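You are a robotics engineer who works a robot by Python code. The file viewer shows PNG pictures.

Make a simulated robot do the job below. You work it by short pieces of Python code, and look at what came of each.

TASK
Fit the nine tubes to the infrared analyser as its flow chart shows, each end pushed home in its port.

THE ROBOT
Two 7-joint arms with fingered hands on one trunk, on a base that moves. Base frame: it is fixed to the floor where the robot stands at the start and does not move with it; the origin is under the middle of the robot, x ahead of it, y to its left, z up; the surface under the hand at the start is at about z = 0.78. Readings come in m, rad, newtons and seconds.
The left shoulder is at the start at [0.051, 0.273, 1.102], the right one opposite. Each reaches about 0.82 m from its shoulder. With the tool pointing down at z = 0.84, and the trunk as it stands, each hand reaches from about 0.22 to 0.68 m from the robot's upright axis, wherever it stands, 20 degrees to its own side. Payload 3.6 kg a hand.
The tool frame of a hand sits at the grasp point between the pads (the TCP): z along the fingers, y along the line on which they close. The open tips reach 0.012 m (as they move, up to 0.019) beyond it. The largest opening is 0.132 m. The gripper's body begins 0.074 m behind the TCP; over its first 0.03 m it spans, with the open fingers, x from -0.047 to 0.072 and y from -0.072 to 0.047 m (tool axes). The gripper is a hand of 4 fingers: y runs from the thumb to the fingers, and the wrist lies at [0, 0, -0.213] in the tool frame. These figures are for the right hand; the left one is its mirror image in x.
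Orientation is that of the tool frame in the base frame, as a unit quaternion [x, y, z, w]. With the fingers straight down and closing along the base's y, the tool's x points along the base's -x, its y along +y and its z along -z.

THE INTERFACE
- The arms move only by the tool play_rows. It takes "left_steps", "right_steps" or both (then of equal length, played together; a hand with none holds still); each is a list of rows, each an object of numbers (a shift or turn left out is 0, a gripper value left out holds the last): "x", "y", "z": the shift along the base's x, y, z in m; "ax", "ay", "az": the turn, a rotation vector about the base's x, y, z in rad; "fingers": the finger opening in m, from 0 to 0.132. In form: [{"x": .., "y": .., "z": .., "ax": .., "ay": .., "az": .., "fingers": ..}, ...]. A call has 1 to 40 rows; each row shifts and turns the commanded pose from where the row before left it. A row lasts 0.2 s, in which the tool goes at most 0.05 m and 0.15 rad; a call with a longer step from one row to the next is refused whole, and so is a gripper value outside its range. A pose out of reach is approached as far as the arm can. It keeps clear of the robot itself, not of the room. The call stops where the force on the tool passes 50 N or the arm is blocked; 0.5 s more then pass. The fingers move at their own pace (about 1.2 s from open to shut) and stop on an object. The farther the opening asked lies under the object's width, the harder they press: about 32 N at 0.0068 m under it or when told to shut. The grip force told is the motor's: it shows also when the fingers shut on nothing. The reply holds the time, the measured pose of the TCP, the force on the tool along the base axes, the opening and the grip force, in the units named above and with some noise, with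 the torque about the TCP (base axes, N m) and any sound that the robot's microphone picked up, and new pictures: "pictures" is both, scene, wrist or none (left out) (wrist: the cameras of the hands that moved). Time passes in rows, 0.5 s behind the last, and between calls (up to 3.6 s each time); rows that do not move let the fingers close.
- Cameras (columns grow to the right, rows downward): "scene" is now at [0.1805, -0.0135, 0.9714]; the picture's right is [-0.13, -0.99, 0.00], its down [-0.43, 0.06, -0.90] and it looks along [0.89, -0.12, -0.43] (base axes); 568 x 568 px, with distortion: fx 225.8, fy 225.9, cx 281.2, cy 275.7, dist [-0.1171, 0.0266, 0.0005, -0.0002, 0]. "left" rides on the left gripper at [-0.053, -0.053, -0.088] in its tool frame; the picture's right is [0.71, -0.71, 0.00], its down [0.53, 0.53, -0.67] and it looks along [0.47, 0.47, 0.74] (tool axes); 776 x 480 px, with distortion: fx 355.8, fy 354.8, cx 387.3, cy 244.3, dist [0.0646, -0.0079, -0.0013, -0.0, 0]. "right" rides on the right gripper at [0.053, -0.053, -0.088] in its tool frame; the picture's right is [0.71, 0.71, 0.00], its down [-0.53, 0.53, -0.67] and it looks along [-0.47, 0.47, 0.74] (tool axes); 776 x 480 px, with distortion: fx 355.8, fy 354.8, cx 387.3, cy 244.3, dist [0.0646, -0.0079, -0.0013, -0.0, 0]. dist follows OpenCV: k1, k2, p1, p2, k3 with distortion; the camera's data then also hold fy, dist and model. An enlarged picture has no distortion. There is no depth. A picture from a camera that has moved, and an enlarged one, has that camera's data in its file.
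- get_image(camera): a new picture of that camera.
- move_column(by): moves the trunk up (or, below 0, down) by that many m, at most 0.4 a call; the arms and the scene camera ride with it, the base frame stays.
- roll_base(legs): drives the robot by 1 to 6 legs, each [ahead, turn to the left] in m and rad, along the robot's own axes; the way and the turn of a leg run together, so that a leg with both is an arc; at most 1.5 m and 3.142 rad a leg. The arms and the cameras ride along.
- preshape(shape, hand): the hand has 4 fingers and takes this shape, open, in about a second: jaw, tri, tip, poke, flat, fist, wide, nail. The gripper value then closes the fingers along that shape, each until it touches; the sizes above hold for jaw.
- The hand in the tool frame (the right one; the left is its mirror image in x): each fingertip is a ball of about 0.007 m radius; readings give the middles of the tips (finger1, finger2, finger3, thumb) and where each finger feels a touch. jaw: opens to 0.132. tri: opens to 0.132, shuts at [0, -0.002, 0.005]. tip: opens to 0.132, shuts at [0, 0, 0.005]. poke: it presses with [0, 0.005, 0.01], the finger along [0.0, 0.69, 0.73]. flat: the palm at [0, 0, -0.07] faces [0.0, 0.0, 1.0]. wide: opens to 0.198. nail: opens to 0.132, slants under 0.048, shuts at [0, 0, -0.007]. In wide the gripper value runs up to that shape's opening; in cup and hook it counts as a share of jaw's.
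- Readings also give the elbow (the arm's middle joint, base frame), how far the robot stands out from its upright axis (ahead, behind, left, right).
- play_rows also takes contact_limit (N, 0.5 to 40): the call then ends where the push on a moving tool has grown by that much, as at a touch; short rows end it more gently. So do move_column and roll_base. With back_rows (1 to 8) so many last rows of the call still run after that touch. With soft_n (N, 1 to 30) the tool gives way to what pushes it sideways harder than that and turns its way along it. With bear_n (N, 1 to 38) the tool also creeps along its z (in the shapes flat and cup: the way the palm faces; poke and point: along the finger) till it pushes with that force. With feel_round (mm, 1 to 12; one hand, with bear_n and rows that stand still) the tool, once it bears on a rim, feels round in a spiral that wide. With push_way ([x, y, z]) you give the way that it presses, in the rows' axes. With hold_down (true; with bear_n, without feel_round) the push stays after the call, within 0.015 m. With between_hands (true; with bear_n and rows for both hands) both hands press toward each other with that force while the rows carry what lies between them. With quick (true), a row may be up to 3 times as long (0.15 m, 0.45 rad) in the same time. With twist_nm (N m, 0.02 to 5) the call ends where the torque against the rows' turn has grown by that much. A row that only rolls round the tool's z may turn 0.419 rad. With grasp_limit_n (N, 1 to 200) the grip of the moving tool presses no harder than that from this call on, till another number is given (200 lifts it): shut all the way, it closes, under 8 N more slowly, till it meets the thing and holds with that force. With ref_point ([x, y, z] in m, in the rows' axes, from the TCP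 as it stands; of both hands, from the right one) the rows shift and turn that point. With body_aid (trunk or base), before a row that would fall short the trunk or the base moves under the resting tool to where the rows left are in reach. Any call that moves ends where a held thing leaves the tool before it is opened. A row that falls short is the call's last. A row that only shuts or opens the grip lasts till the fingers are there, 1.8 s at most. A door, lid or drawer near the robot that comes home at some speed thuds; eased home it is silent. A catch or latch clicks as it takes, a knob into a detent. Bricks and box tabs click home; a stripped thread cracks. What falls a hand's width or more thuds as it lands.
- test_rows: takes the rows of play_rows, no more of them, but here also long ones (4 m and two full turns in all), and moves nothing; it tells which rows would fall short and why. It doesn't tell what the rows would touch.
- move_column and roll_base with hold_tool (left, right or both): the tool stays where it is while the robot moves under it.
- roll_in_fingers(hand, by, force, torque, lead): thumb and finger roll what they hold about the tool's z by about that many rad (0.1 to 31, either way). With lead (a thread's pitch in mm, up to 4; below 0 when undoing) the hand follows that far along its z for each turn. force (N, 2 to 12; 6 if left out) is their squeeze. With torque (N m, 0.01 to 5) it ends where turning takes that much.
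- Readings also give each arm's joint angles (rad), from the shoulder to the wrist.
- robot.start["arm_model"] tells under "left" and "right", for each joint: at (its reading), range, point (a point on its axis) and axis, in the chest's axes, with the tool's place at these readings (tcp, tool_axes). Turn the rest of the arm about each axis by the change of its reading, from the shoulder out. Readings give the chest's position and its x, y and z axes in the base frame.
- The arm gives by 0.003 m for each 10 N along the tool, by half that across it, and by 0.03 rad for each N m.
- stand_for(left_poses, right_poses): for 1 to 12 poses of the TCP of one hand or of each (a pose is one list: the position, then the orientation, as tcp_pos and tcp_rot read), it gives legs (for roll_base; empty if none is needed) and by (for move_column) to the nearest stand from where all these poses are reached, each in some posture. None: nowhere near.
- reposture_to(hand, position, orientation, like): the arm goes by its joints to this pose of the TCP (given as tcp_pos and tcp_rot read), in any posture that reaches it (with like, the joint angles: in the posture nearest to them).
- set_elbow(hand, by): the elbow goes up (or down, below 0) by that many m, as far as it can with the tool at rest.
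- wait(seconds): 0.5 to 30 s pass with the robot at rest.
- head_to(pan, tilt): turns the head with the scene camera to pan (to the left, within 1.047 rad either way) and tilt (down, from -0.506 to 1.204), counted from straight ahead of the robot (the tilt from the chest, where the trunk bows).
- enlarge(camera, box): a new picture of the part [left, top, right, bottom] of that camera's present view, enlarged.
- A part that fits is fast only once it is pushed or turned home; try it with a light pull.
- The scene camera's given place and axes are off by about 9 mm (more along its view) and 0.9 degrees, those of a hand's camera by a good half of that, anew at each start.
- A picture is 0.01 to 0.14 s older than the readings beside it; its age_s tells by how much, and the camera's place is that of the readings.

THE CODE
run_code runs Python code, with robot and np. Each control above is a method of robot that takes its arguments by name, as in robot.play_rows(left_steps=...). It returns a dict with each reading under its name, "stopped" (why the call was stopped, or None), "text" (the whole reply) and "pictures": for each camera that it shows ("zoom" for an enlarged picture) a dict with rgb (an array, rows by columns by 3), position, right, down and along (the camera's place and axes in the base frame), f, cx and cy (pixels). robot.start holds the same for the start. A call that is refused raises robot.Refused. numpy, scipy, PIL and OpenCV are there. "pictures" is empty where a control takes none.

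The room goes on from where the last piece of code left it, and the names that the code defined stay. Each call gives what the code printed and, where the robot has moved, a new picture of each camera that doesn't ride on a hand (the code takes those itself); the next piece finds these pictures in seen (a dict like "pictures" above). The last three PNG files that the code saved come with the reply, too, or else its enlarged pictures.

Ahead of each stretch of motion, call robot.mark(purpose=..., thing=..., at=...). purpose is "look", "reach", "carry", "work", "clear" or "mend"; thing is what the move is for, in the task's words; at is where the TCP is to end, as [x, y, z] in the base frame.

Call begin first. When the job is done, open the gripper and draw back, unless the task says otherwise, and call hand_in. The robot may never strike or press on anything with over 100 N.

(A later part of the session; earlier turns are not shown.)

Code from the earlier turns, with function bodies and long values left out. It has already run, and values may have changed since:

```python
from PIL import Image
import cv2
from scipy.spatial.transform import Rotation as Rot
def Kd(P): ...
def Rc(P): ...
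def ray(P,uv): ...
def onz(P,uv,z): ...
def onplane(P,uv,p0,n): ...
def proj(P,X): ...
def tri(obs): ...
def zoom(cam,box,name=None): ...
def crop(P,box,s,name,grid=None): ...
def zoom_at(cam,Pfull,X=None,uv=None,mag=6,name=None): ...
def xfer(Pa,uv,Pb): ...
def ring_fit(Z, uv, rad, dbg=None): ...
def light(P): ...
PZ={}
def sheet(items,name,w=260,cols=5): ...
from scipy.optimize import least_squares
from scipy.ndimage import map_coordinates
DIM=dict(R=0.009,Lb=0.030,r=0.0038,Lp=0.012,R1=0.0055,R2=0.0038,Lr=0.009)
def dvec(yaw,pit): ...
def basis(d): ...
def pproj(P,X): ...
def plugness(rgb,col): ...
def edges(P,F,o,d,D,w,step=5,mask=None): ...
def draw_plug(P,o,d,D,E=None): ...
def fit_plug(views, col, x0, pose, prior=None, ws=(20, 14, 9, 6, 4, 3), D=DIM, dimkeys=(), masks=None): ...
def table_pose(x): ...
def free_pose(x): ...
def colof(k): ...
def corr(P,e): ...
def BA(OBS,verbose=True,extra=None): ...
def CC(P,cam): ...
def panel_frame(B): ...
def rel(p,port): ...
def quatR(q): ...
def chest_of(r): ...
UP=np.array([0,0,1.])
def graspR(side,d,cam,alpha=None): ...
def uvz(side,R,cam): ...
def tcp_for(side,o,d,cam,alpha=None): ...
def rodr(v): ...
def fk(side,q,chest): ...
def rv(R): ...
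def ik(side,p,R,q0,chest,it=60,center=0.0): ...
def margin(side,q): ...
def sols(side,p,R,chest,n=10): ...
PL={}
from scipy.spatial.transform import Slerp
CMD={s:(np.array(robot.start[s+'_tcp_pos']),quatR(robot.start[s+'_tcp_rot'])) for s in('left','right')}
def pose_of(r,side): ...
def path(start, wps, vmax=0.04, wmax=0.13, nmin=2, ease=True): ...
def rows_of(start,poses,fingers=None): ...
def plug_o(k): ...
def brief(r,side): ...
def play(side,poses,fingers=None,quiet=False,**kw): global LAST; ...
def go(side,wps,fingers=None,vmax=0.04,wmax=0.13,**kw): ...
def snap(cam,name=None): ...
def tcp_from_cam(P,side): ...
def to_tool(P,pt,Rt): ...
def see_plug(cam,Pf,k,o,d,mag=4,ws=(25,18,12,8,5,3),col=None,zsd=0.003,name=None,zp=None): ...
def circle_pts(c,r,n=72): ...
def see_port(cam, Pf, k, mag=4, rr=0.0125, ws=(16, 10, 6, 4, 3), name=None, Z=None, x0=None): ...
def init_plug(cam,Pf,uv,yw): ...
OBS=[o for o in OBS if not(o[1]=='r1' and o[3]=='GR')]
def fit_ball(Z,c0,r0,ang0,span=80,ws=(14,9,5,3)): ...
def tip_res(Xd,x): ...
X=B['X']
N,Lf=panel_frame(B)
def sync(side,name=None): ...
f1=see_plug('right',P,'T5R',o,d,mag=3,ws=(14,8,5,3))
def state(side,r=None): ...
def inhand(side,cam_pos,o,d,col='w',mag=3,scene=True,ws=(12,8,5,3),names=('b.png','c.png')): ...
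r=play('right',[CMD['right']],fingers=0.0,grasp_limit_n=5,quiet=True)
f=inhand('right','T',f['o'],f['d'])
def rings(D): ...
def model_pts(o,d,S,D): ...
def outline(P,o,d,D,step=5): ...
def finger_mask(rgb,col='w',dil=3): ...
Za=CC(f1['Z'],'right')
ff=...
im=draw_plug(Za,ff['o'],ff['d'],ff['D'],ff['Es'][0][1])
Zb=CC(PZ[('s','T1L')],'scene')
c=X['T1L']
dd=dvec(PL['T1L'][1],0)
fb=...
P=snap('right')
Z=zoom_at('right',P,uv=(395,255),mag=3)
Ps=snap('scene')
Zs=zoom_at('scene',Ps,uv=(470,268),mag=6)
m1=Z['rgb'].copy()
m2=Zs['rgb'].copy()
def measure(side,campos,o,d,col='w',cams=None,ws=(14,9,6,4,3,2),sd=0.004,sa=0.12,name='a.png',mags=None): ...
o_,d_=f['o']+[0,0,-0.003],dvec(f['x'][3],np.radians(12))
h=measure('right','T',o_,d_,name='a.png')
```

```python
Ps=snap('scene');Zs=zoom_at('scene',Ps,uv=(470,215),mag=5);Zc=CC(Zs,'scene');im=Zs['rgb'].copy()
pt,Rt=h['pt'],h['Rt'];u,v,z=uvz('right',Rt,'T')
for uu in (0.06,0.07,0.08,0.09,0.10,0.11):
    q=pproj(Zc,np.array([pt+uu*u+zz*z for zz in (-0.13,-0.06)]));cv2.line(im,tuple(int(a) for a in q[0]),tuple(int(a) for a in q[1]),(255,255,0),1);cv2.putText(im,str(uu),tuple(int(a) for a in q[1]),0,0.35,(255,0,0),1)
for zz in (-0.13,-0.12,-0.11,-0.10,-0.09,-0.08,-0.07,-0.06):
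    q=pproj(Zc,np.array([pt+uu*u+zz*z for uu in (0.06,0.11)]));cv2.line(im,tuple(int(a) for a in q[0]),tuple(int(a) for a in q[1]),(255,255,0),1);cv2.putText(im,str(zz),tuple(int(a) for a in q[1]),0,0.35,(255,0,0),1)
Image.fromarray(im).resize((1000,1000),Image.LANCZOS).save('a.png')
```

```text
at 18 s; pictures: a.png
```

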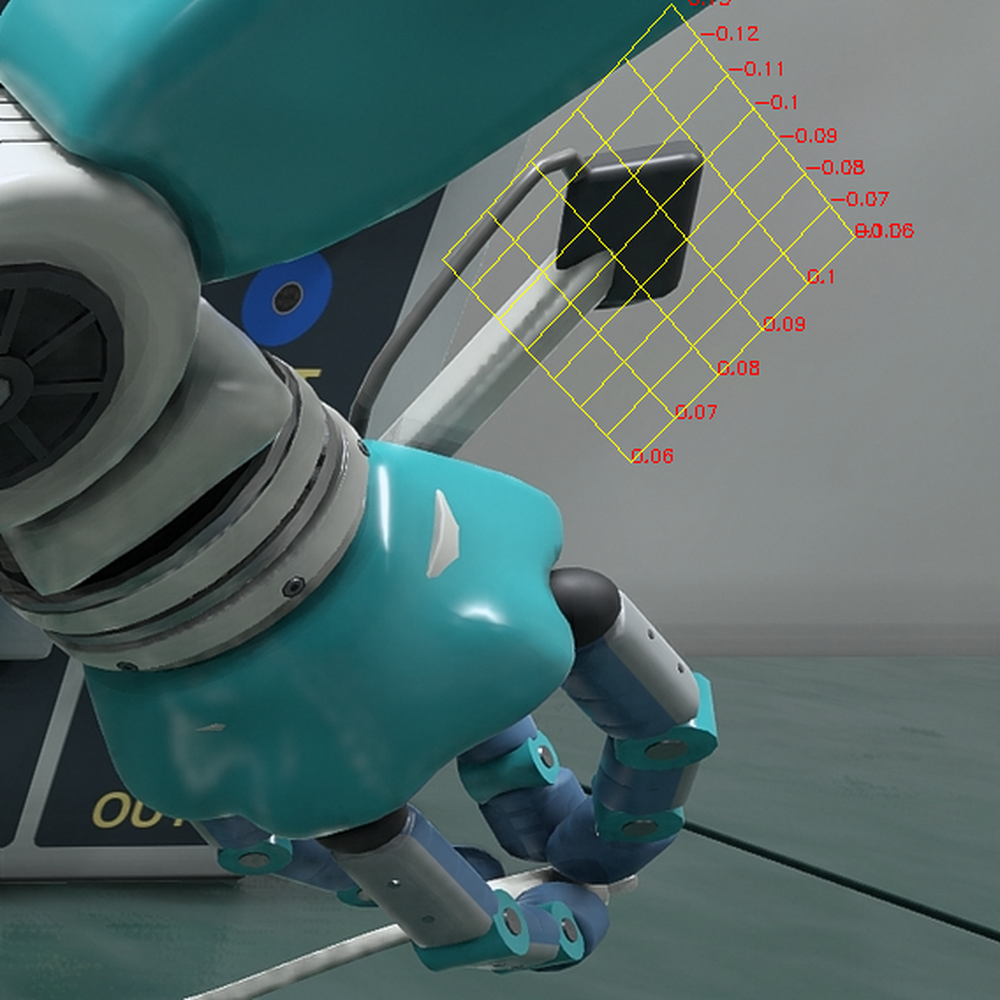

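```python
def hand_for(side,campos,oh,dh,o,d):
    # hand pose that puts the held plug (oh,dh in tool axes) at o, along d, with the pinch axis level
    u,v,z=uvz(side,np.eye(3),campos);vv=v-(v@dh)*dh;vv/=np.linalg.norm(vv);A=np.stack([dh,vv,np.cross(dh,vv)],1)
    w=np.cross(UP,d);w/=np.linalg.norm(w);Bm=np.stack([d,w,np.cross(d,w)],1);R=Bm@A.T
    return o-R@oh,R
def measure(side,campos,o,d,col='w',cams=None,ws=(20,14,9,6,4,3,2),sd=0.004,sa=0.12,name='a.png'):
    cams=cams or [side,'scene'];Zs=[];Ms=[];Pf={};tag=[]
    for c in cams:
        Pf[c]=snap(c)
        for s_ in ([0.001,-0.024] if c==side else [-0.008]):
            Z=zoom_at(c,Pf[c],uv=proj(CC(Pf[c],c),o+s_*d),mag=6);Zs.append(CC(Z,c));Ms.append(finger_mask(Z['rgb'],col,4 if c==side else 1));tag.append(c)
    pt,Rt=tcp_from_cam(Pf[side] if side in Pf else snap(side),side);yw=np.arctan2(d[1],d[0]);pit=np.arcsin(d[2])
    f=fit_plug(Zs,col,np.r_[o,yw,pit],free_pose,prior=lambda x:np.r_[(x[:3]-o)/sd,(x[3]-yw)/sa,(x[4]-pit)/sa],ws=ws,masks=Ms)
    u,v,z=uvz(side,Rt,campos);q=f['o']-pt;M=np.stack([u,v,z],1);dh=f['d']@M
    f.update(pt=pt,Rt=Rt,oh=q@Rt,dh=f['d']@Rt,alpha=np.arctan2(dh[0],dh[2]),Zs=Zs,Pf=Pf,tip=f['o']+DIM['Lp']*f['d'])
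    print('plug o',f['o'],'yaw,pitch',np.degrees(f['x'][3:]).round(1),'n',[len(e[0]) for e in f['Es']],f['med'],f['inl'],'| in hand u,v,z',(q@M*1000).round(1),'alpha',np.degrees(f['alpha']).round(1),'yaw',np.degrees(np.arcsin(dh[1])).round(1))
    ims=[]
    for c,Z,E in zip(tag,Zs,f['Es']):
        im=draw_plug(Z,f['o'],f['d'],DIM,E[1])
        if c!=side:
            uv=pproj(Z,f['o']-0.008*f['d'])[0].astype(int);hw=int(min(240,0.04*Z['f']/((f['o']-Z['position'])@Z['along'])))
            if 0<=uv[0]<im.shape[1] and 0<=uv[1]<im.shape[0]: im=np.pad(im,((hw,hw),(hw,hw),(0,0)))[uv[1]:uv[1]+2*hw,uv[0]:uv[0]+2*hw]
            im=cv2.resize(im,(481,481),interpolation=cv2.INTER_CUBIC)
        else: im=im[:,188:588]
        ims.append(im)
    if name: Image.fromarray(np.hstack(ims)).save(name)
    return f
h=measure('right','T',h['o'],h['d'],name=None)
CMD['right']=(h['pt'],h['Rt'])
pp,Rp=hand_for('right','T',h['oh'],h['dh'],X['V_OUT']-0.030*N,N)
print(pp,pp-CMD['right'][0])
p0,R0=CMD['right'];mid=(np.array([0.535,-0.32,0.86]),Slerp([0,1],Rot.from_matrix([R0,Rp]))(0.55).as_matrix())
ps=path(CMD['right'],[mid,(pp,Rp)],vmax=0.025,wmax=0.11)
print(len(ps),robot.test_rows(right_steps=rows_of(CMD['right'],ps))['text'])
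r=play('right',ps);state('right')
P=snap('right','b.png');pt,Rt=tcp_from_cam(P,'right')
h=measure('right','T',pt+Rt@h['oh'],Rt@h['dh'],name='a.png')
```

```text
plug o [ 0.4875 -0.4093  0.8332] yaw,pitch [-90.8  11.1] n [67, 67, 16] [0.12, 0.3, 1.37] [0.9, 1.0, 0.56] | in hand u,v,z [-2.1  0.4 21.5] alpha 43.3 yaw 0.7
[ 0.5812 -0.2602  0.846 ] [ 0.0936  0.132  -0.0005]
16 every row is in reach
right fingertips at the last pose, as now bent (base frame): [[0.587, -0.264, 0.845], [0.577, -0.269, 0.834], [0.579, -0.248, 0.833], [0.588, -0.255, 0.845]]
t=21.8 right pos [ 0.5812 -0.2595  0.8441] err(mm) [-0.   0.7 -1.9] rot err [1. 2. 5.] F [-0.8, -0.3, 0.3] gap 0.006 grip 5.1 | stopped: None
    right_touch: [-, [-0.0043, 0.0119, 0.0088], [-0.0119, 0.0038, 0.0078], -]
right_ft_force: [-0.8, -0.3, 0.3]
right_torque: [0.01, 0.0, -0.03]
right_finger_gap: 0.006
right_gripper_force: 5.1
right_fingertips: [[0.006, -0.0007, 0.005], [0.0001, 0.0133, 0.0045], [-0.0154, 0.0002, 0.0047], [-0.0001, -0.006, 0.0052]]
right_touch: [-, [-0.0043, 0.0119, 0.0088], [-0.0119, 0.0038, 0.0078], -]
plug o [ 0.5959 -0.2603  0.8282] yaw,pitch [-4.   6.2] n [27, 58, 8] [0.5, 0.36, 1.95] [0.93, 0.98, 0.25] | in hand u,v,z [-2.9  0.3 22.6] alpha 49.5 yaw 0.1
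at 25 s; pictures: scene, b.png, a.png
```

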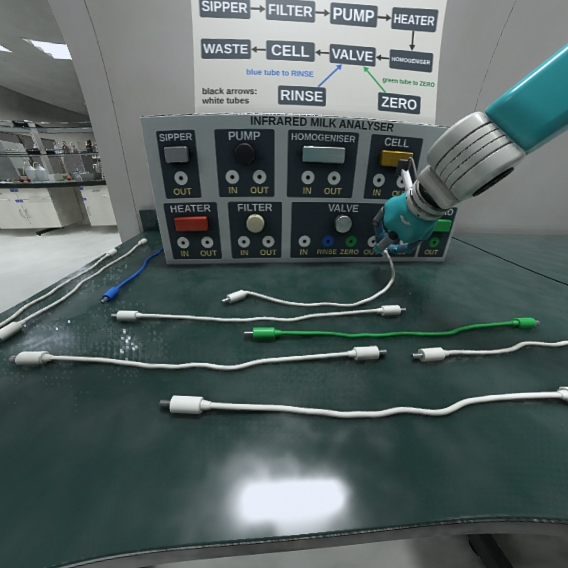

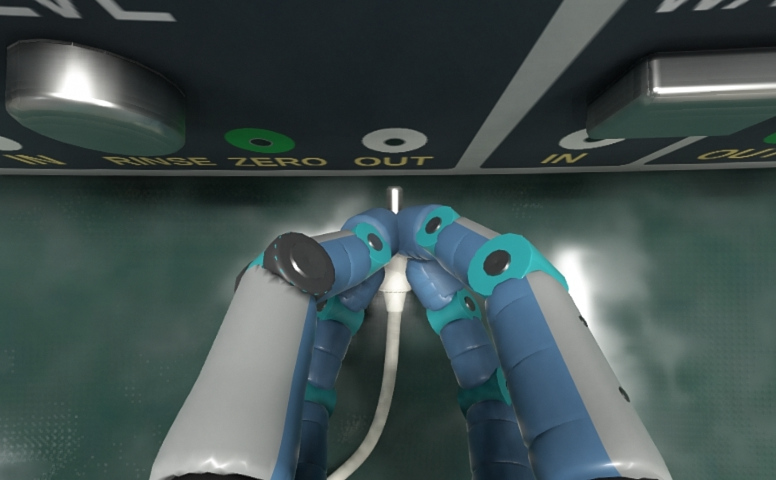

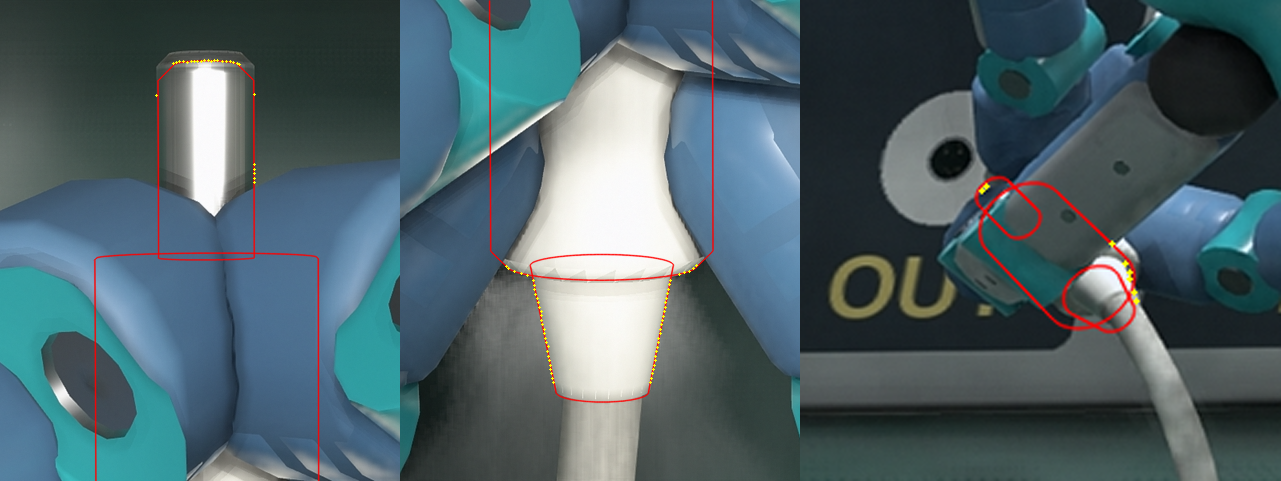

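```python
def edges(P,F,o,d,D,w,step=5,mask=None):
    O,H=outline(P,o,d,D,step)
    if len(O)==0: return np.zeros((0,6)),np.zeros((0,2)),np.zeros(0)
    uv=pproj(P,model_pts(o,d,O[:,:3],D));n=O[:,3:5];ts=np.arange(-w-1,w+1.01,0.5);tg=np.c_[-n[:,1],n[:,0]]
    body,im=F
    def prof(I): 
        acc=0
        for a in (-2,0,2):
            Xq=uv[:,None,:]+a*tg[:,None,:]+ts[None,:,None]*n[:,None,:];acc=acc+map_coordinates(I,[Xq[...,1],Xq[...,0]],order=1,mode='nearest')
        return acc/3
    pb=prof(body);gb=-(pb[:,4:]-pb[:,:-4])/2
    pc=np.stack([prof(im[...,c]) for c in range(3)],-1);gc=np.linalg.norm(pc[:,4:]-pc[:,:-4],axis=-1)/2/1.7
    pin=O[:,0]==1;g=np.where(pin[:,None],gc,gb);tm=ts[2:-2]
    i=np.clip((g*np.exp(-0.5*(tm/(w*1.2))**2)).argmax(1),1,len(tm)-2);k=np.arange(len(i));good=g[k,i]>4
    for j in np.where(pin)[0]:
        gj=g[j];pk=np.where((gj[1:-1]>=gj[:-2])&(gj[1:-1]>=gj[2:])&(gj[1:-1]>max(PIN_THR,0.06*gj.max())))[0]+1
        good[j]=len(pk)>0
        if len(pk): i[j]=pk[-1]
    a,b,c=g[k,i-1],g[k,i],g[k,i+1];off=np.clip(0.5*(a-c)/np.minimum(a-2*b+c,-1e-6),-1,1)
    E=uv+(tm[i]+0.5*off)[:,None]*n;Hh,Ww=body.shape
    ok=good&(uv[:,0]>3)&(uv[:,0]<Ww-4)&(uv[:,1]>3)&(uv[:,1]<Hh-4)
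    if mask is not None:
        for Q in (uv,E): ok&=~mask[np.clip(Q[:,1].astype(int),0,Hh-1),np.clip(Q[:,0].astype(int),0,Ww-1)]
    wt=np.where(pin,np.clip(b/4,0.4,1),np.clip(b/15,0,1))
    return O[ok],E[ok],wt[ok]
PIN_THR=1.8
P5=snap('right')
gs={k:see_port('right',P5,k,mag=5) for k in('V_OUT','V_ZERO')}
for k,g in gs.items(): OBS.append(('right','r5',light(g['Z']),k,g['uv'],1.5))
B=BA(OBS,extra=tip_res);X=B['X'];N,Lf=panel_frame(B);print(B['V']['r5'])
sheet([(k,g['im']) for k,g in gs.items()],'b.png',w=600,cols=2)
h=measure('right','T',h['o']+[0,0,0.001],dvec(np.radians(-4),0.03),cams=['right'],name='c.png')
h=measure('right','T',h['o'],h['d'],name='a.png',ws=(8,6,4,3,2))
print('tip rel port (out,left,up) mm',rel(h['tip'],'V_OUT')*1000)
```

```text
V_OUT off left,up (mm) [0.48 1.14] r 12.0 inliers 71 med 0.43
V_ZERO off left,up (mm) [-0.11  1.18] r 11.99 inliers 70 med 0.33
rms 0.17498009917581042 worst [('s0', 'HEAT_OUT', array([-0.1, -0.5])), ('s0', 'PUMP_OUT', array([-0. , -0.5])), ('s0', 'T5R', array([ 0.5, -0.3])), ('s0', 'V_ZERO', array([-0. , -0.4]))]
scene [ -7.1  -7.3  11.7 -11.7  -1.1 -14.4] sd [1.1 1.2 1.  2.2 2.3 1.5]
right [-3.4 -6.8  0.9  2.2  4.1  1.7] sd [0.3 0.5 1.  1.8 1.9 1.7]
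left [ 0.1 -1.2 -3.2  5.7  2.8 -1.5] sd [2.1 2.1 1.5 3.9 3.6 2.7]
panel x0,yaw,ztop,zbot,zplug [ 0.642  -0.062   0.9542  0.8293  0.7862] sd [0.0008 0.0022 0.0009 0.0011 0.0011]
[ 0.0001  0.     -0.     -0.      0.0001 -0.    ]
plug o [ 0.5957 -0.2602  0.8309] yaw,pitch [-3.8  9. ] n [55, 56] [0.16, 0.3] [1.0, 0.96] | in hand u,v,z [-1.1  0.2 20.6] alpha 52.4 yaw 0.2
plug o [ 0.5957 -0.2602  0.831 ] yaw,pitch [-3.8  9.2] n [53, 56, 10] [0.15, 0.33, 0.42] [1.0, 0.98, 1.0] | in hand u,v,z [-1.   0.2 20.6] alpha 52.6 yaw 0.2
tip rel port (out,left,up) mm [18.207   0.3445  3.589 ]
at 35 s; pictures: b.png, c.png, a.png
```

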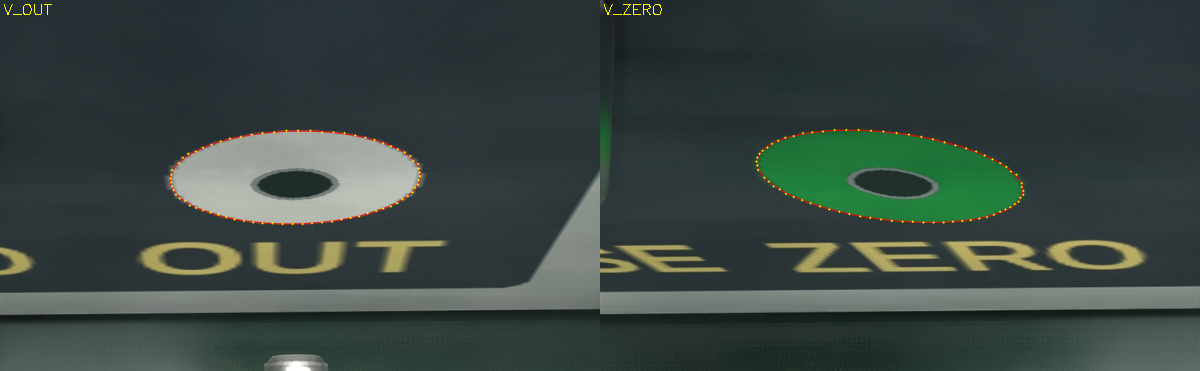

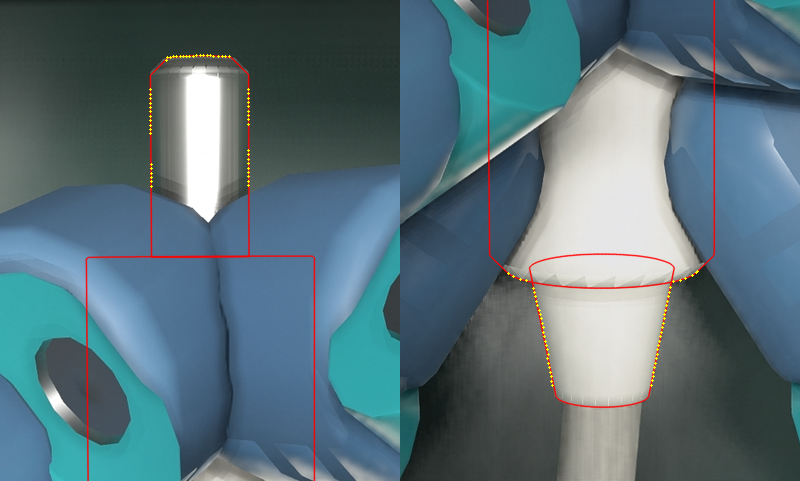

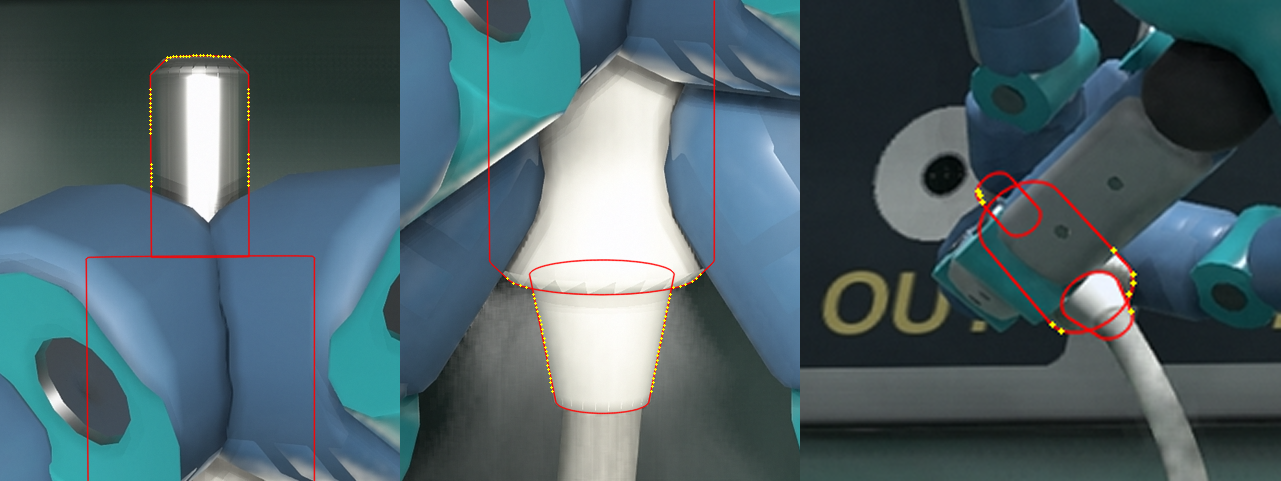

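```python
robot.mark(purpose='work',thing='white tube, end into VALVE OUT',at=(h['pt']+X['V_OUT']+0.012*N-h['tip']).tolist())
CMD['right']=(h['pt'],h['Rt']);p0,R0=CMD['right']
dl=X['V_OUT']-0.003*N-h['tip']
r=play('right',[(p0+(dl@N)*N*a+(dl-(dl@N)*N)*b,R0) for a,b in((0.25,0.5),(0.55,0.9),(0.85,1),(1,1))],contact_limit=3)
P=snap('right','b.png');pt,Rt=tcp_from_cam(P,'right')
h=measure('right','T',pt+Rt@h['oh'],Rt@h['dh'],name='a.png',ws=(10,6,4,3,2))
print('tip rel port (out,left,up) mm',rel(h['tip'],'V_OUT')*1000)
```

```text
t=36.9 right pos [ 0.5968 -0.2617  0.8418] err(mm) [ 0.1 -1.  -0.5] rot err [ 3. -0.  3.] F [0.6, -0.3, -0.2] gap 0.006 grip 4.8 | stopped: None
    right_touch: [-, [-0.0039, 0.0122, 0.0086], [-0.0122, 0.0041, 0.0088], -]
plug o [ 0.6105 -0.2607  0.8287] yaw,pitch [-4. 10.] n [69, 53, 9] [0.25, 0.5, 1.48] [1.0, 0.81, 0.56] | in hand u,v,z [-0.6  0.2 20.2] alpha 53.4 yaw 0.2
tip rel port (out,left,up) mm [3.4233 0.736  1.4182]
at 40 s; pictures: scene, b.png, a.png
```

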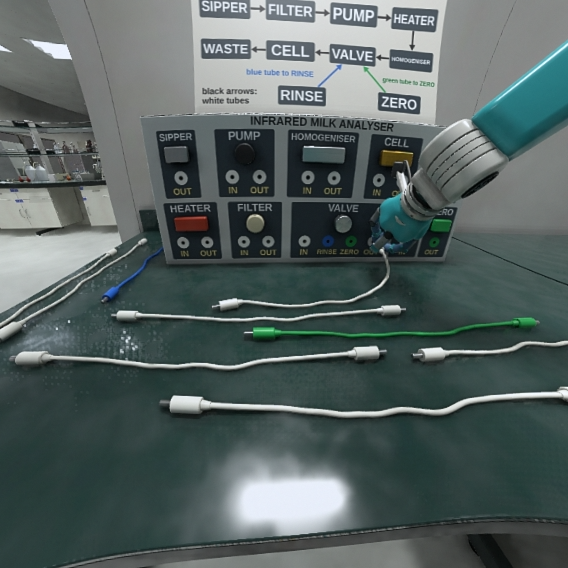

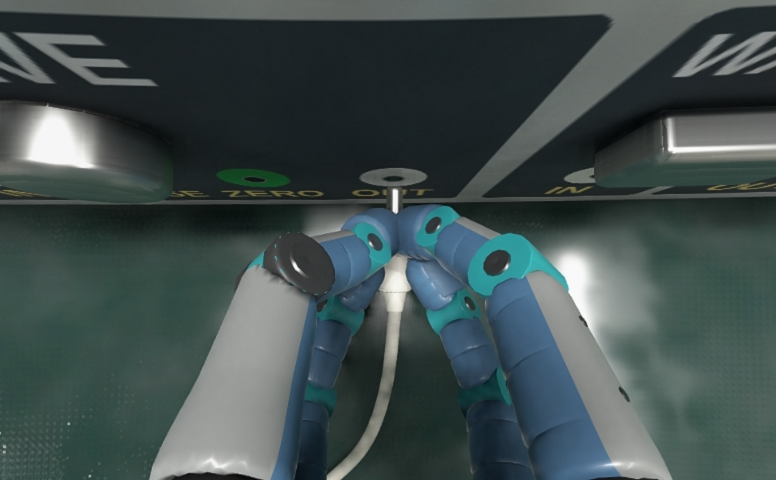

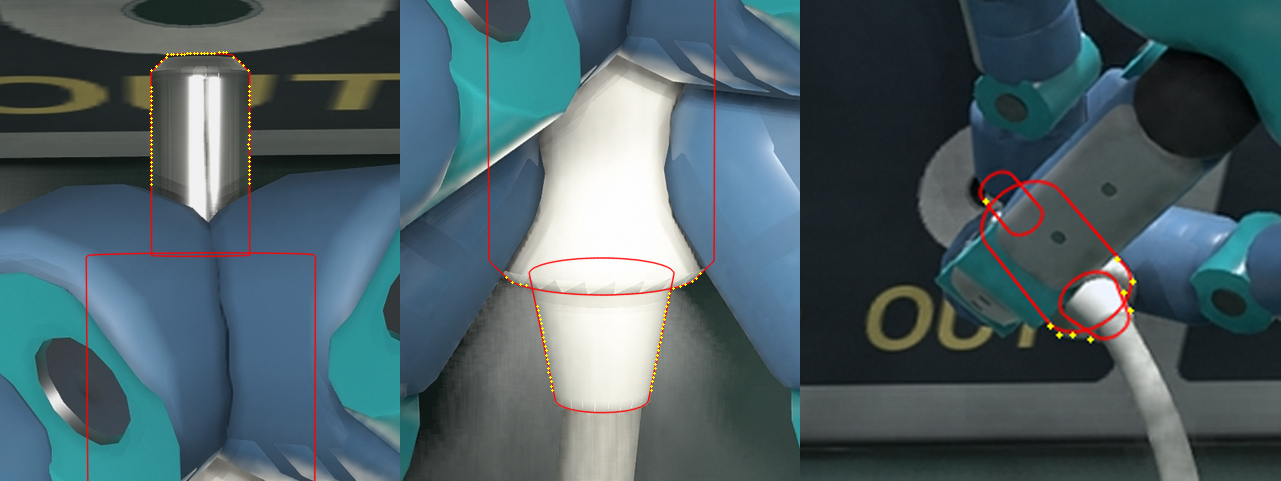

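```python
def port3(cam,Pf,k,mag=5,rr=0.0120,ws=(22,14,9,6,4,3),sd=0.0012,name=None,col=None):
    c0=B['X'][k];Z=zoom_at(cam,Pf,uv=proj(CC(Pf,cam),c0),mag=mag);Zc=CC(Z,cam)
    col=col or ('b' if 'RINSE' in k else 'g' if 'ZERO' in k else 'w');F=plugness(Z['rgb'],col)[0];x=np.zeros(3);Hh,Ww=F.shape
    for w in ws:
        uv=pproj(Zc,circle_pts(c0+x,rr,144)[0]);t=np.roll(uv,-1,0)-np.roll(uv,1,0);n=np.c_[t[:,1],-t[:,0]];n/=np.linalg.norm(n,axis=1)[:,None]
        if ((uv-uv.mean(0))*n).sum()<0:n=-n
        ts=np.arange(-w-1,w+1.01,0.5);Xs=uv[:,None]+ts[None,:,None]*n[:,None];pb=map_coordinates(F,[Xs[...,1],Xs[...,0]],order=1,mode='nearest');g=-(pb[:,6:]-pb[:,:-6])/3;tm=ts[3:-3]
        i=np.clip((g*np.exp(-0.5*(tm/(1.2*w))**2)).argmax(1),1,len(tm)-2);kk=np.arange(len(i));a,b,cc=g[kk,i-1],g[kk,i],g[kk,i+1]
        E=uv+(tm[i]+0.5*np.clip(0.5*(a-cc)/np.minimum(a-2*b+cc,-1e-6),-1,1))[:,None]*n;ok=(b>1.5)&(uv[:,0]>3)&(uv[:,0]<Ww-4)&(uv[:,1]>3)&(uv[:,1]<Hh-4);sc=max(1.0,w/5)
        def er(x): return ((pproj(Zc,circle_pts(c0+x,rr,144)[0])-E)*n).sum(1)[ok]
        x=least_squares(lambda x:np.r_[0.5*np.sign(er(x))*sc*np.sqrt(np.log1p((er(x)/sc)**2)),x/sd],x,x_scale=1e-3).x
    e=np.abs(er(x));im=Z['rgb'].copy()
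    cv2.polylines(im,[np.round(pproj(Zc,circle_pts(c0+x,rr)[0])*8).astype(np.int32)],True,(255,0,0),1,cv2.LINE_AA,3)
    for q in E[ok][e<1.5]: cv2.circle(im,(int(round(q[0])),int(round(q[1]))),1,(255,255,0),-1)
    if name: Image.fromarray(im).save(name)
    print(k,'seen off (out,left,up) mm',(np.array([-x@N,x@Lf,x[2]])*1000).round(2),'inliers',int((e<1.5).sum()),'med',np.median(e).round(2) if len(e) else None)
    return dict(c=c0+x,Z=Z,uv=pproj(Zc,c0+x)[0],im=im,n=int((e<1.5).sum()))
def relc(p,c): q=p-c;return np.array([-q@N,q@Lf,q[2]])
P=snap('right');print(P['position'],h['Pf']['right']['position'],h['Zs'][0]['position'])
g=port3('right',P,'V_OUT',name='a.png');g2=port3('right',P,'V_ZERO',name='b.png')
print('tip rel seen port',relc(h['tip'],g['c'])*1000)
```

```text
[ 0.5839 -0.2592  0.9579] [ 0.5839 -0.2592  0.9579] [ 0.5909 -0.2563  0.9576]
V_OUT seen off (out,left,up) mm [0.48 1.19 2.19] inliers 143 med 0.36
V_ZERO seen off (out,left,up) mm [0.41 0.75 2.2 ] inliers 142 med 0.29
tip rel seen port [ 2.9471 -0.4534 -0.7696]
at 46 s; pictures: a.png, b.png
```

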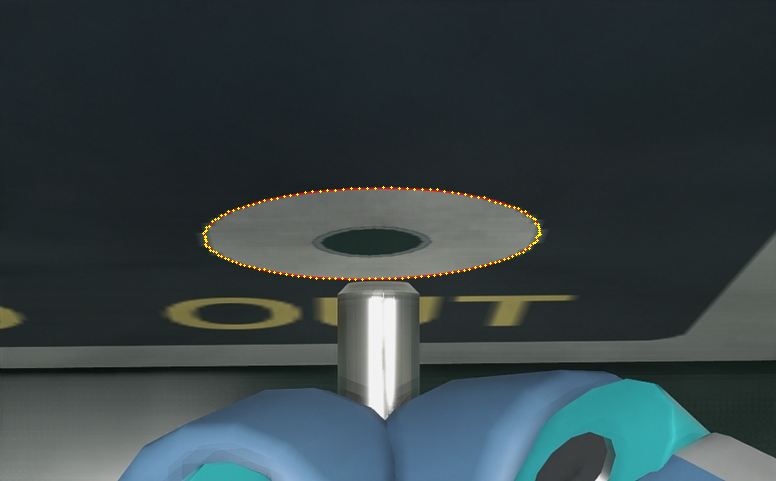

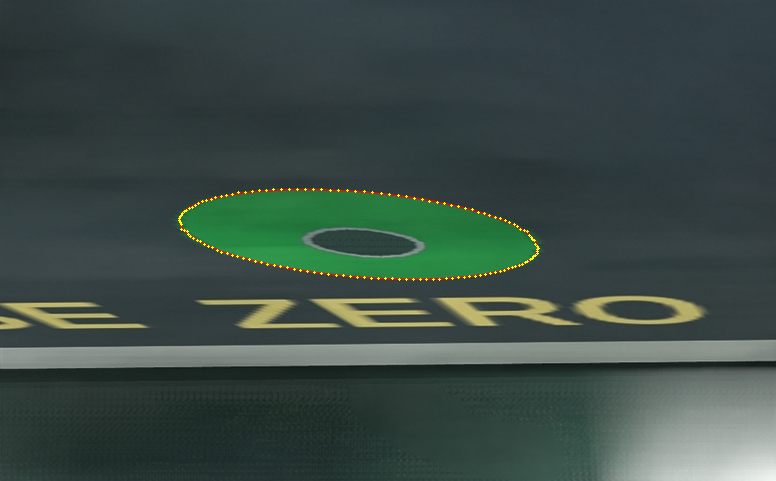

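```python
p0,R0=CMD['right']
dl=0.007*N+0.00045*Lf
r=play('right',[(p0+0.007*N*a+0.00045*Lf+UP*0.0004*a,R0) for a in(0.3,0.55,0.8,1)],contact_limit=2.5);state('right')
P=snap('right');pt,Rt=tcp_from_cam(P,'right');Z=zoom_at('right',P,uv=(395,240),mag=3,name='b.png')
Ps=snap('scene');Zs=zoom_at('scene',Ps,uv=(380,238),mag=6,name='c.png')
```

```text
t=51.0 right pos [ 0.6037 -0.2605  0.8416] err(mm) [ 0.   0.2 -1.1] rot err [2. 1. 2.] F [0.5, -0.7, 0.3] gap 0.006 grip 5.3 | stopped: None
    right_touch: [-, [-0.0038, 0.0119, 0.009], [-0.0133, 0.0041, 0.0086], -]
right_ft_force: [0.5, -0.7, 0.3]
right_torque: [0.0, -0.02, -0.02]
right_finger_gap: 0.006
right_gripper_force: 5.3
right_fingertips: [[0.006, -0.0007, 0.005], [0.0001, 0.0133, 0.0045], [-0.0154, 0.0002, 0.0047], [-0.0001, -0.006, 0.0052]]
right_touch: [-, [-0.0038, 0.0119, 0.009], [-0.0133, 0.0041, 0.0086], -]
at 53 s; pictures: scene, b.png, c.png
```

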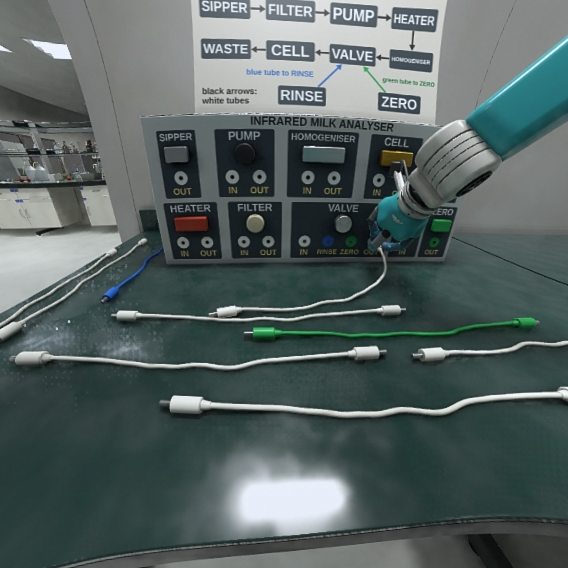

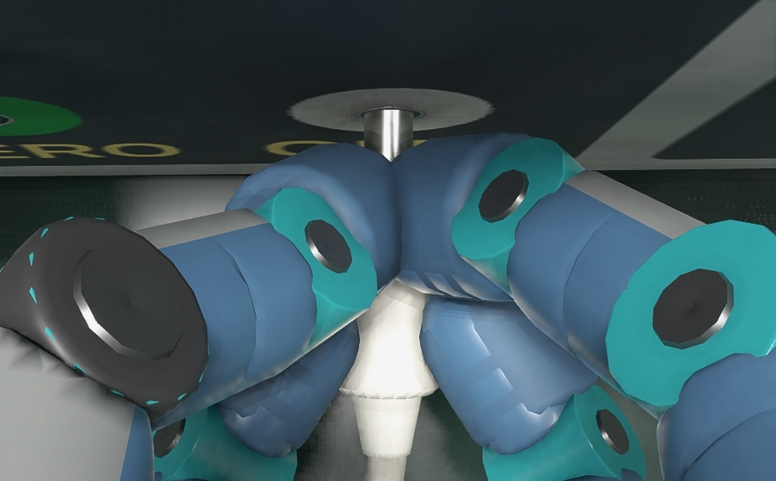

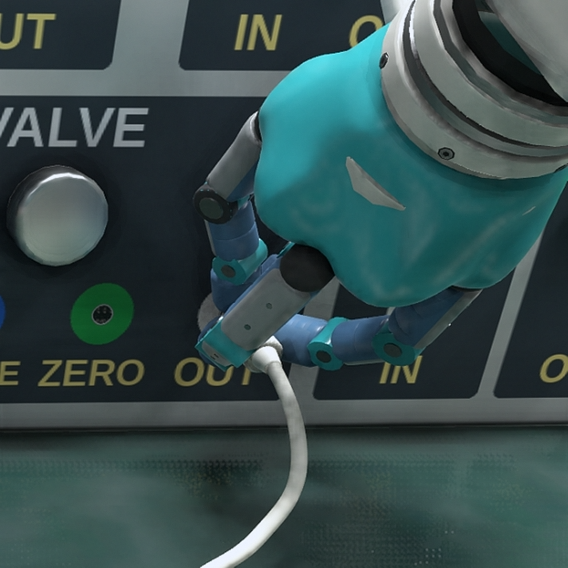

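```python
p0,R0=CMD['right'];u,v,z=uvz('right',R0,'T')
piv=p0-0.0113*u+0.0075*z
def pivot_pose(p0,R0,piv,ang,shift):
    Q=rodr(-Lf*ang);return piv+shift+Q@(p0-piv),Q@R0
ps=[pivot_pose(p0,R0,piv,np.radians(a),N*f_+UP*h_) for a,f_,h_ in((4,0.0005,0.0013),(9,0.0012,0.003),(14,0.0025,0.0042),(17,0.004,0.0046),(18,0.0055,0.0046),(18,0.007,0.0046),(18,0.0085,0.0046))]
print('final alpha',np.degrees(-np.arcsin(ps[-1][1][2,2])))
r=play('right',ps,contact_limit=6);state('right')
P=snap('right');pt,Rt=tcp_from_cam(P,'right');Z=zoom_at('right',P,uv=(395,240),mag=3,name='b.png')
Ps=snap('scene');Zs=zoom_at('scene',Ps,uv=(380,238),mag=6,name='c.png')
h=measure('right','T',X['V_OUT']-0.002*N,N,name='a.png');print(rel(h['o'],'V_OUT')*1000)
```

```text
final alpha 25.39672883443096
t=57.3 right pos [ 0.6069 -0.2609  0.8489] err(mm) [-1.   0.1  1.6] rot err [-4.  1.  4.] F [-0.4, 0.8, 2.6] gap 0.0 grip 0.1 | stopped: None
    right_touch: [-, [-0.0019, 0.0075, 0.0096], [-0.0072, 0.0025, 0.0109], -]
right_ft_force: [-0.4, 0.8, 2.6]
right_torque: [-0.01, 0.0, 0.02]
right_finger_gap: 0.0
right_gripper_force: 0.1
right_fingertips: [[0.0079, 0.0006, 0.0071], [-0.0006, 0.0078, 0.0063], [-0.0102, 0.0003, 0.0062], [0.0002, -0.0058, 0.0076]]
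right_touch: [-, [-0.0019, 0.0075, 0.0096], [-0.0072, 0.0025, 0.0109], -]
plug o [ 0.6265 -0.2632  0.8254] yaw,pitch [-4.6  3.8] n [0, 19, 6] [9.0, 0.08, 1.01] [0.0, 0.95, 0.67] | in hand u,v,z [-12.6  -1.6  27. ] alpha 29.4 yaw -0.6
[-0.7999 -0.7142 -3.8969]
at 62 s; pictures: scene, b.png, c.png, a.png
```

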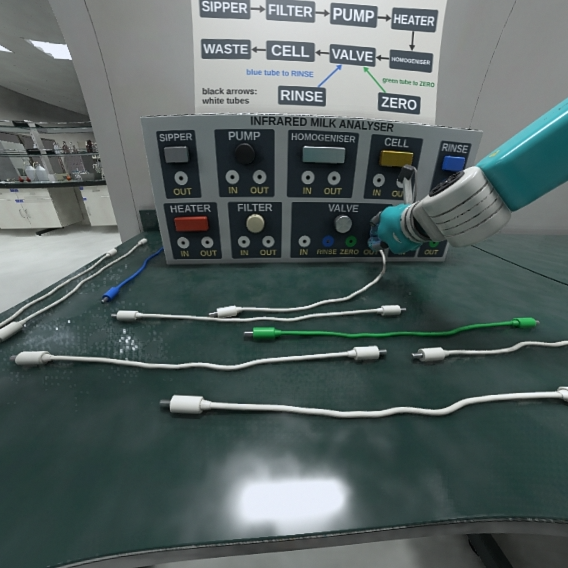

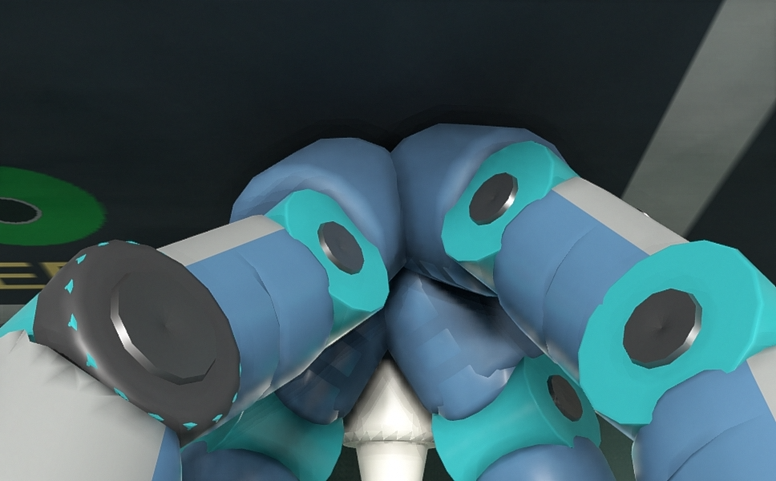

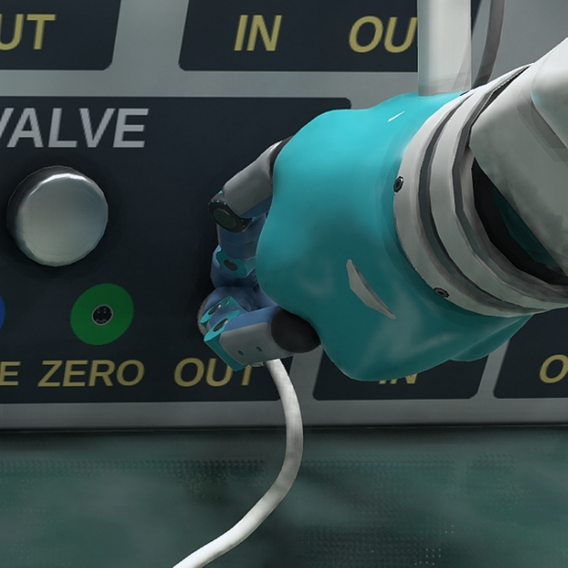

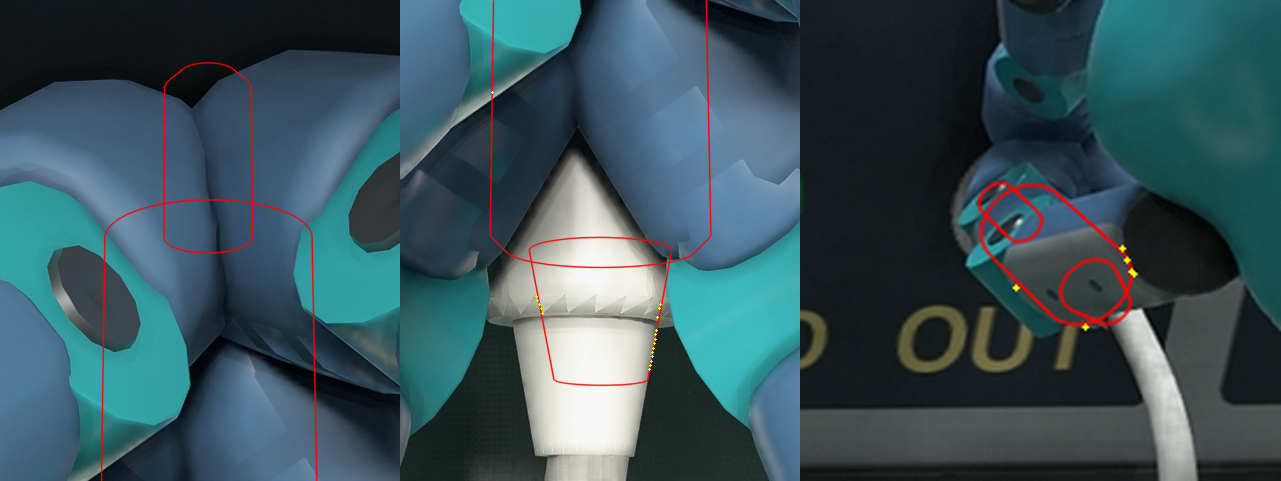

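```python
def seated(side,k,col='w',cams=None,out0=0.004,ws=(40,25,14,9,6,4,3,2),name='a.png',ss=(-0.026,)):
    # plug whose pin lies in port k: how far its face stands off the panel, and its tilt
    cams=cams or [side,'scene'];Zs=[];Ms=[];tag=[];c0=B['X'][k]
    for c in cams:
        Pf=snap(c)
        for s_ in (ss if c!='scene' else [-0.015]):
            Z=zoom_at(c,Pf,uv=proj(CC(Pf,c),c0+(s_-out0)*N),mag=4 if c!='scene' else 6);Zs.append(CC(Z,c));Ms.append(finger_mask(Z['rgb'],col,3 if c!='scene' else 1));tag.append(c)
    def pose(x): d=dvec(B['yaw']+x[1],x[2]);return c0+x[3]*Lf+x[4]*UP-x[0]*d,d
    f=fit_plug(Zs,col,np.array([out0,0,0,0,0]),pose,prior=lambda x:np.array([(x[0]-out0)/0.005,x[1]/0.05,x[2]/0.05,x[3]/0.0004,x[4]/0.0003]),ws=ws,masks=Ms)
    x=f['x'];print(k,'gap to panel mm',round(x[0]*1000,2),'yaw,pitch',np.degrees(x[1:3]).round(1),'off',(x[3:]*1000).round(1),'n',[len(e[0]) for e in f['Es']],f['med'],f['inl'])
    ims=[]
    for c,Z,E in zip(tag,Zs,f['Es']):
        im=draw_plug(Z,f['o'],f['d'],DIM,E[1])
        if c=='scene': im=cv2.resize(im[164:404,164:404],(481,481),interpolation=cv2.INTER_CUBIC)
        ims.append(im)
    if name: Image.fromarray(np.hstack(ims)).save(name)
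    return f
s_=seated('right','V_OUT',out0=0.004)
```

```text
V_OUT gap to panel mm 5.33 yaw,pitch [-2.4  2.1] off [ 0.3 -0.1] n [39, 3] [0.18, 0.06] [0.97, 1.0]
at 68 s; pictures: a.png
```

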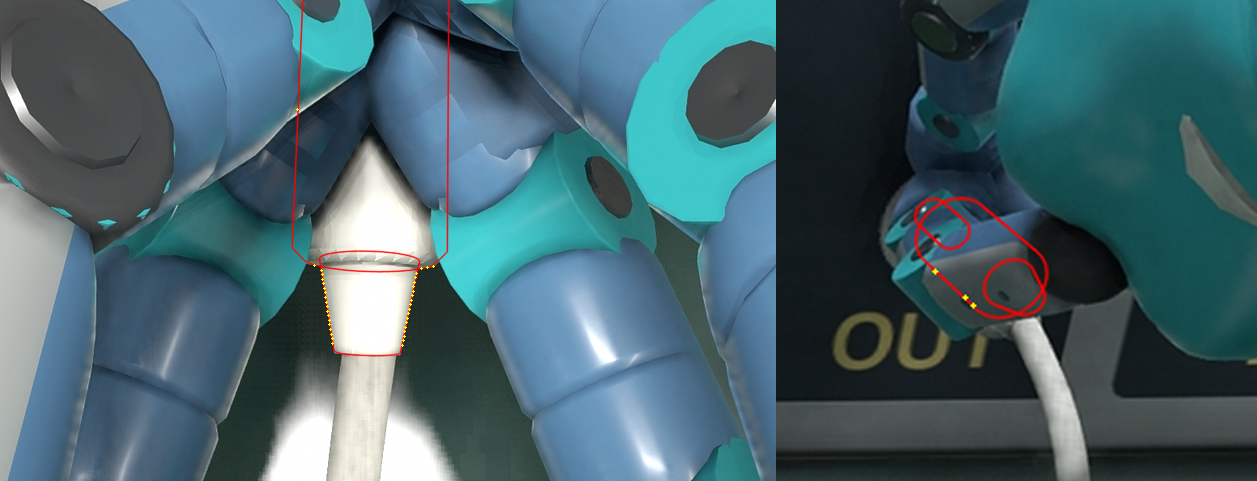

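```python
def centred(side,k,gap,alpha=20,s=0.017,c=None,campos='T'):
    R=graspR(side,N,campos,np.radians(alpha));c=B['X'][k] if c is None else c
    return c-(gap+s)*N-0.005*R[:,2],R
P=sync('right');p0,R0=CMD['right']
pc,Rc_=centred('right','V_OUT',0.0053);print((pc-p0)*1000)
sl=Slerp([0,1],Rot.from_matrix([R0,Rc_]))
ps=[(p0+UP*0.003-N*0.002,R0),(p0+UP*0.002-N*0.004,sl(0.2).as_matrix()),(0.5*(p0+pc)-0.002*N,sl(0.6).as_matrix()),(pc+0.002*UP,sl(0.95).as_matrix()),(pc,Rc_)]
r=play('right',ps,fingers=0.04,grasp_limit_n=12);state('right')
P=sync('right');Z=zoom_at('right',P,uv=(395,240),mag=3,name='b.png')
s_=seated('right','V_OUT',out0=0.005,ss=(-0.013,))
```

```text
sync right err(mm) [-0.1  0.6  0.9] rot(mrad) [-4.  3.  1.]
[ -9.1095  -0.3999 -17.1913]
t=70.7 right pos [ 0.5987 -0.2616  0.8299] err(mm) [-0.1 -0.8 -1.1] rot err [ 9. -2.  5.] F [-0.7, -0.9, -0.2] gap 0.0391 grip 0.0 | stopped: None
right_ft_force: [-0.7, -0.9, -0.2]
right_torque: [-0.03, -0.04, 0.04]
right_finger_gap: 0.0391
right_gripper_force: 0.0
right_fingertips: [[0.0264, 0.0008, 0.0052], [0.0, 0.0273, 0.0054], [-0.027, 0.0008, 0.0063], [-0.0001, -0.0272, 0.0055]]
sync right err(mm) [ 0.  -1.  -1.8] rot(mrad) [ 8. -2.  3.]
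V_OUT gap to panel mm 6.06 yaw,pitch [-3.6 11.8] off [-0.9 -1. ] n [181, 29] [0.15, 0.71] [0.99, 0.83]
at 71 s; pictures: scene, b.png, a.png
```

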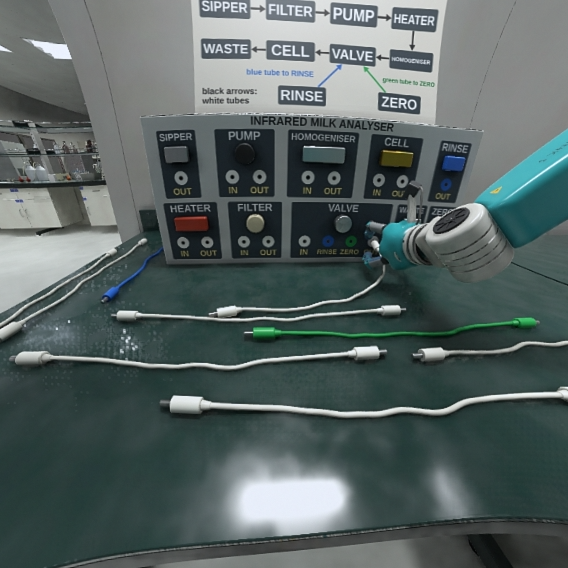

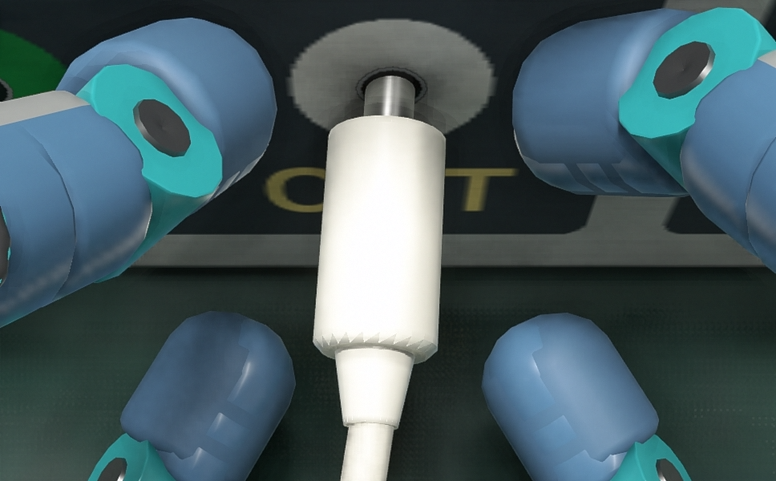

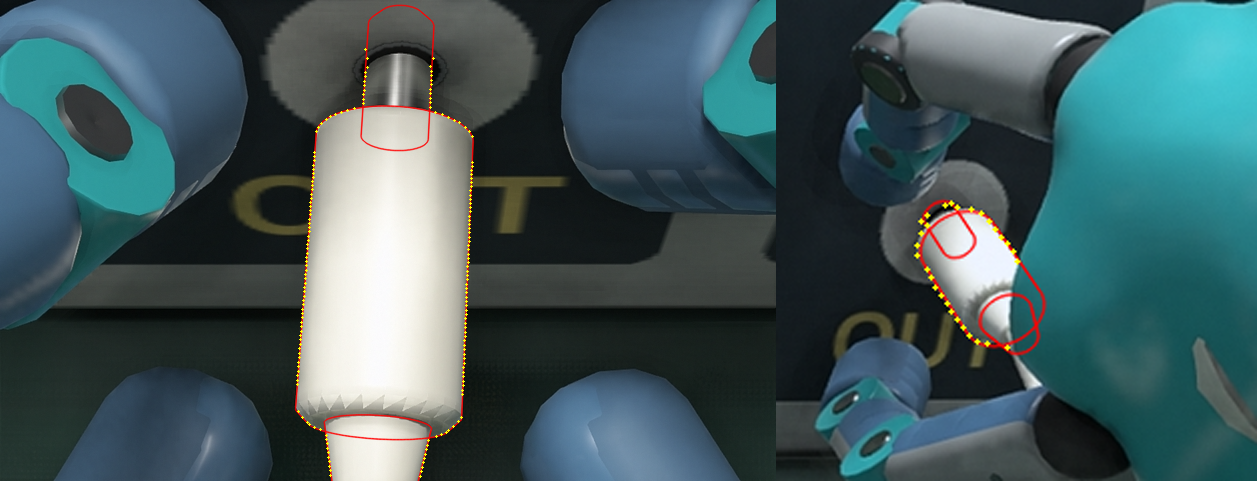

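```python
pc,Rc_=centred('right','V_OUT',0.006,s=0.018);p0,R0=CMD['right']
r=play('right',[(p0,R0),(p0,R0),(0.5*(p0+pc),Rc_),(pc,Rc_)],fingers=[0.022,0.0,0.0,0.0],grasp_limit_n=12);state('right')
P=sync('right');Z=zoom_at('right',P,uv=(395,240),mag=3,name='b.png')
s_=seated('right','V_OUT',out0=0.006,ss=(-0.013,))
```

```text
t=73.0 right pos [ 0.5954 -0.2592  0.8309] err(mm) [-1.7  1.5 -0.1] rot err [-1. -1. -2.] F [0.4, 0.6, 1.4] gap 0.0079 grip 8.2 | stopped: None
    right_touch: [[0.007, 0.0001, 0.005], [0.0001, 0.0073, 0.0047], [-0.0081, 0.0002, 0.0049], [-0.0002, -0.0066, 0.0076]]
right_ft_force: [0.4, 0.6, 1.4]
right_torque: [0.0, -0.02, 0.01]
right_finger_gap: 0.0079
right_gripper_force: 8.2
right_fingertips: [[0.0116, -0.0007, 0.0051], [-0.0003, 0.012, 0.0048], [-0.0119, -0.0004, 0.0057], [0.0004, -0.0116, 0.006]]
right_touch: [[0.007, 0.0001, 0.005], [0.0001, 0.0073, 0.0047], [-0.0081, 0.0002, 0.0049], [-0.0002, -0.0066, 0.0076]]
sync right err(mm) [ 1.3  1.1 -0.4] rot(mrad) [-2. -2. -3.]
V_OUT gap to panel mm 8.6 yaw,pitch [-2.  -8.9] off [ 0.2 -0.6] n [56, 2] [0.36, 1.46] [0.93, 0.5]
at 73 s; pictures: scene, b.png, a.png
```

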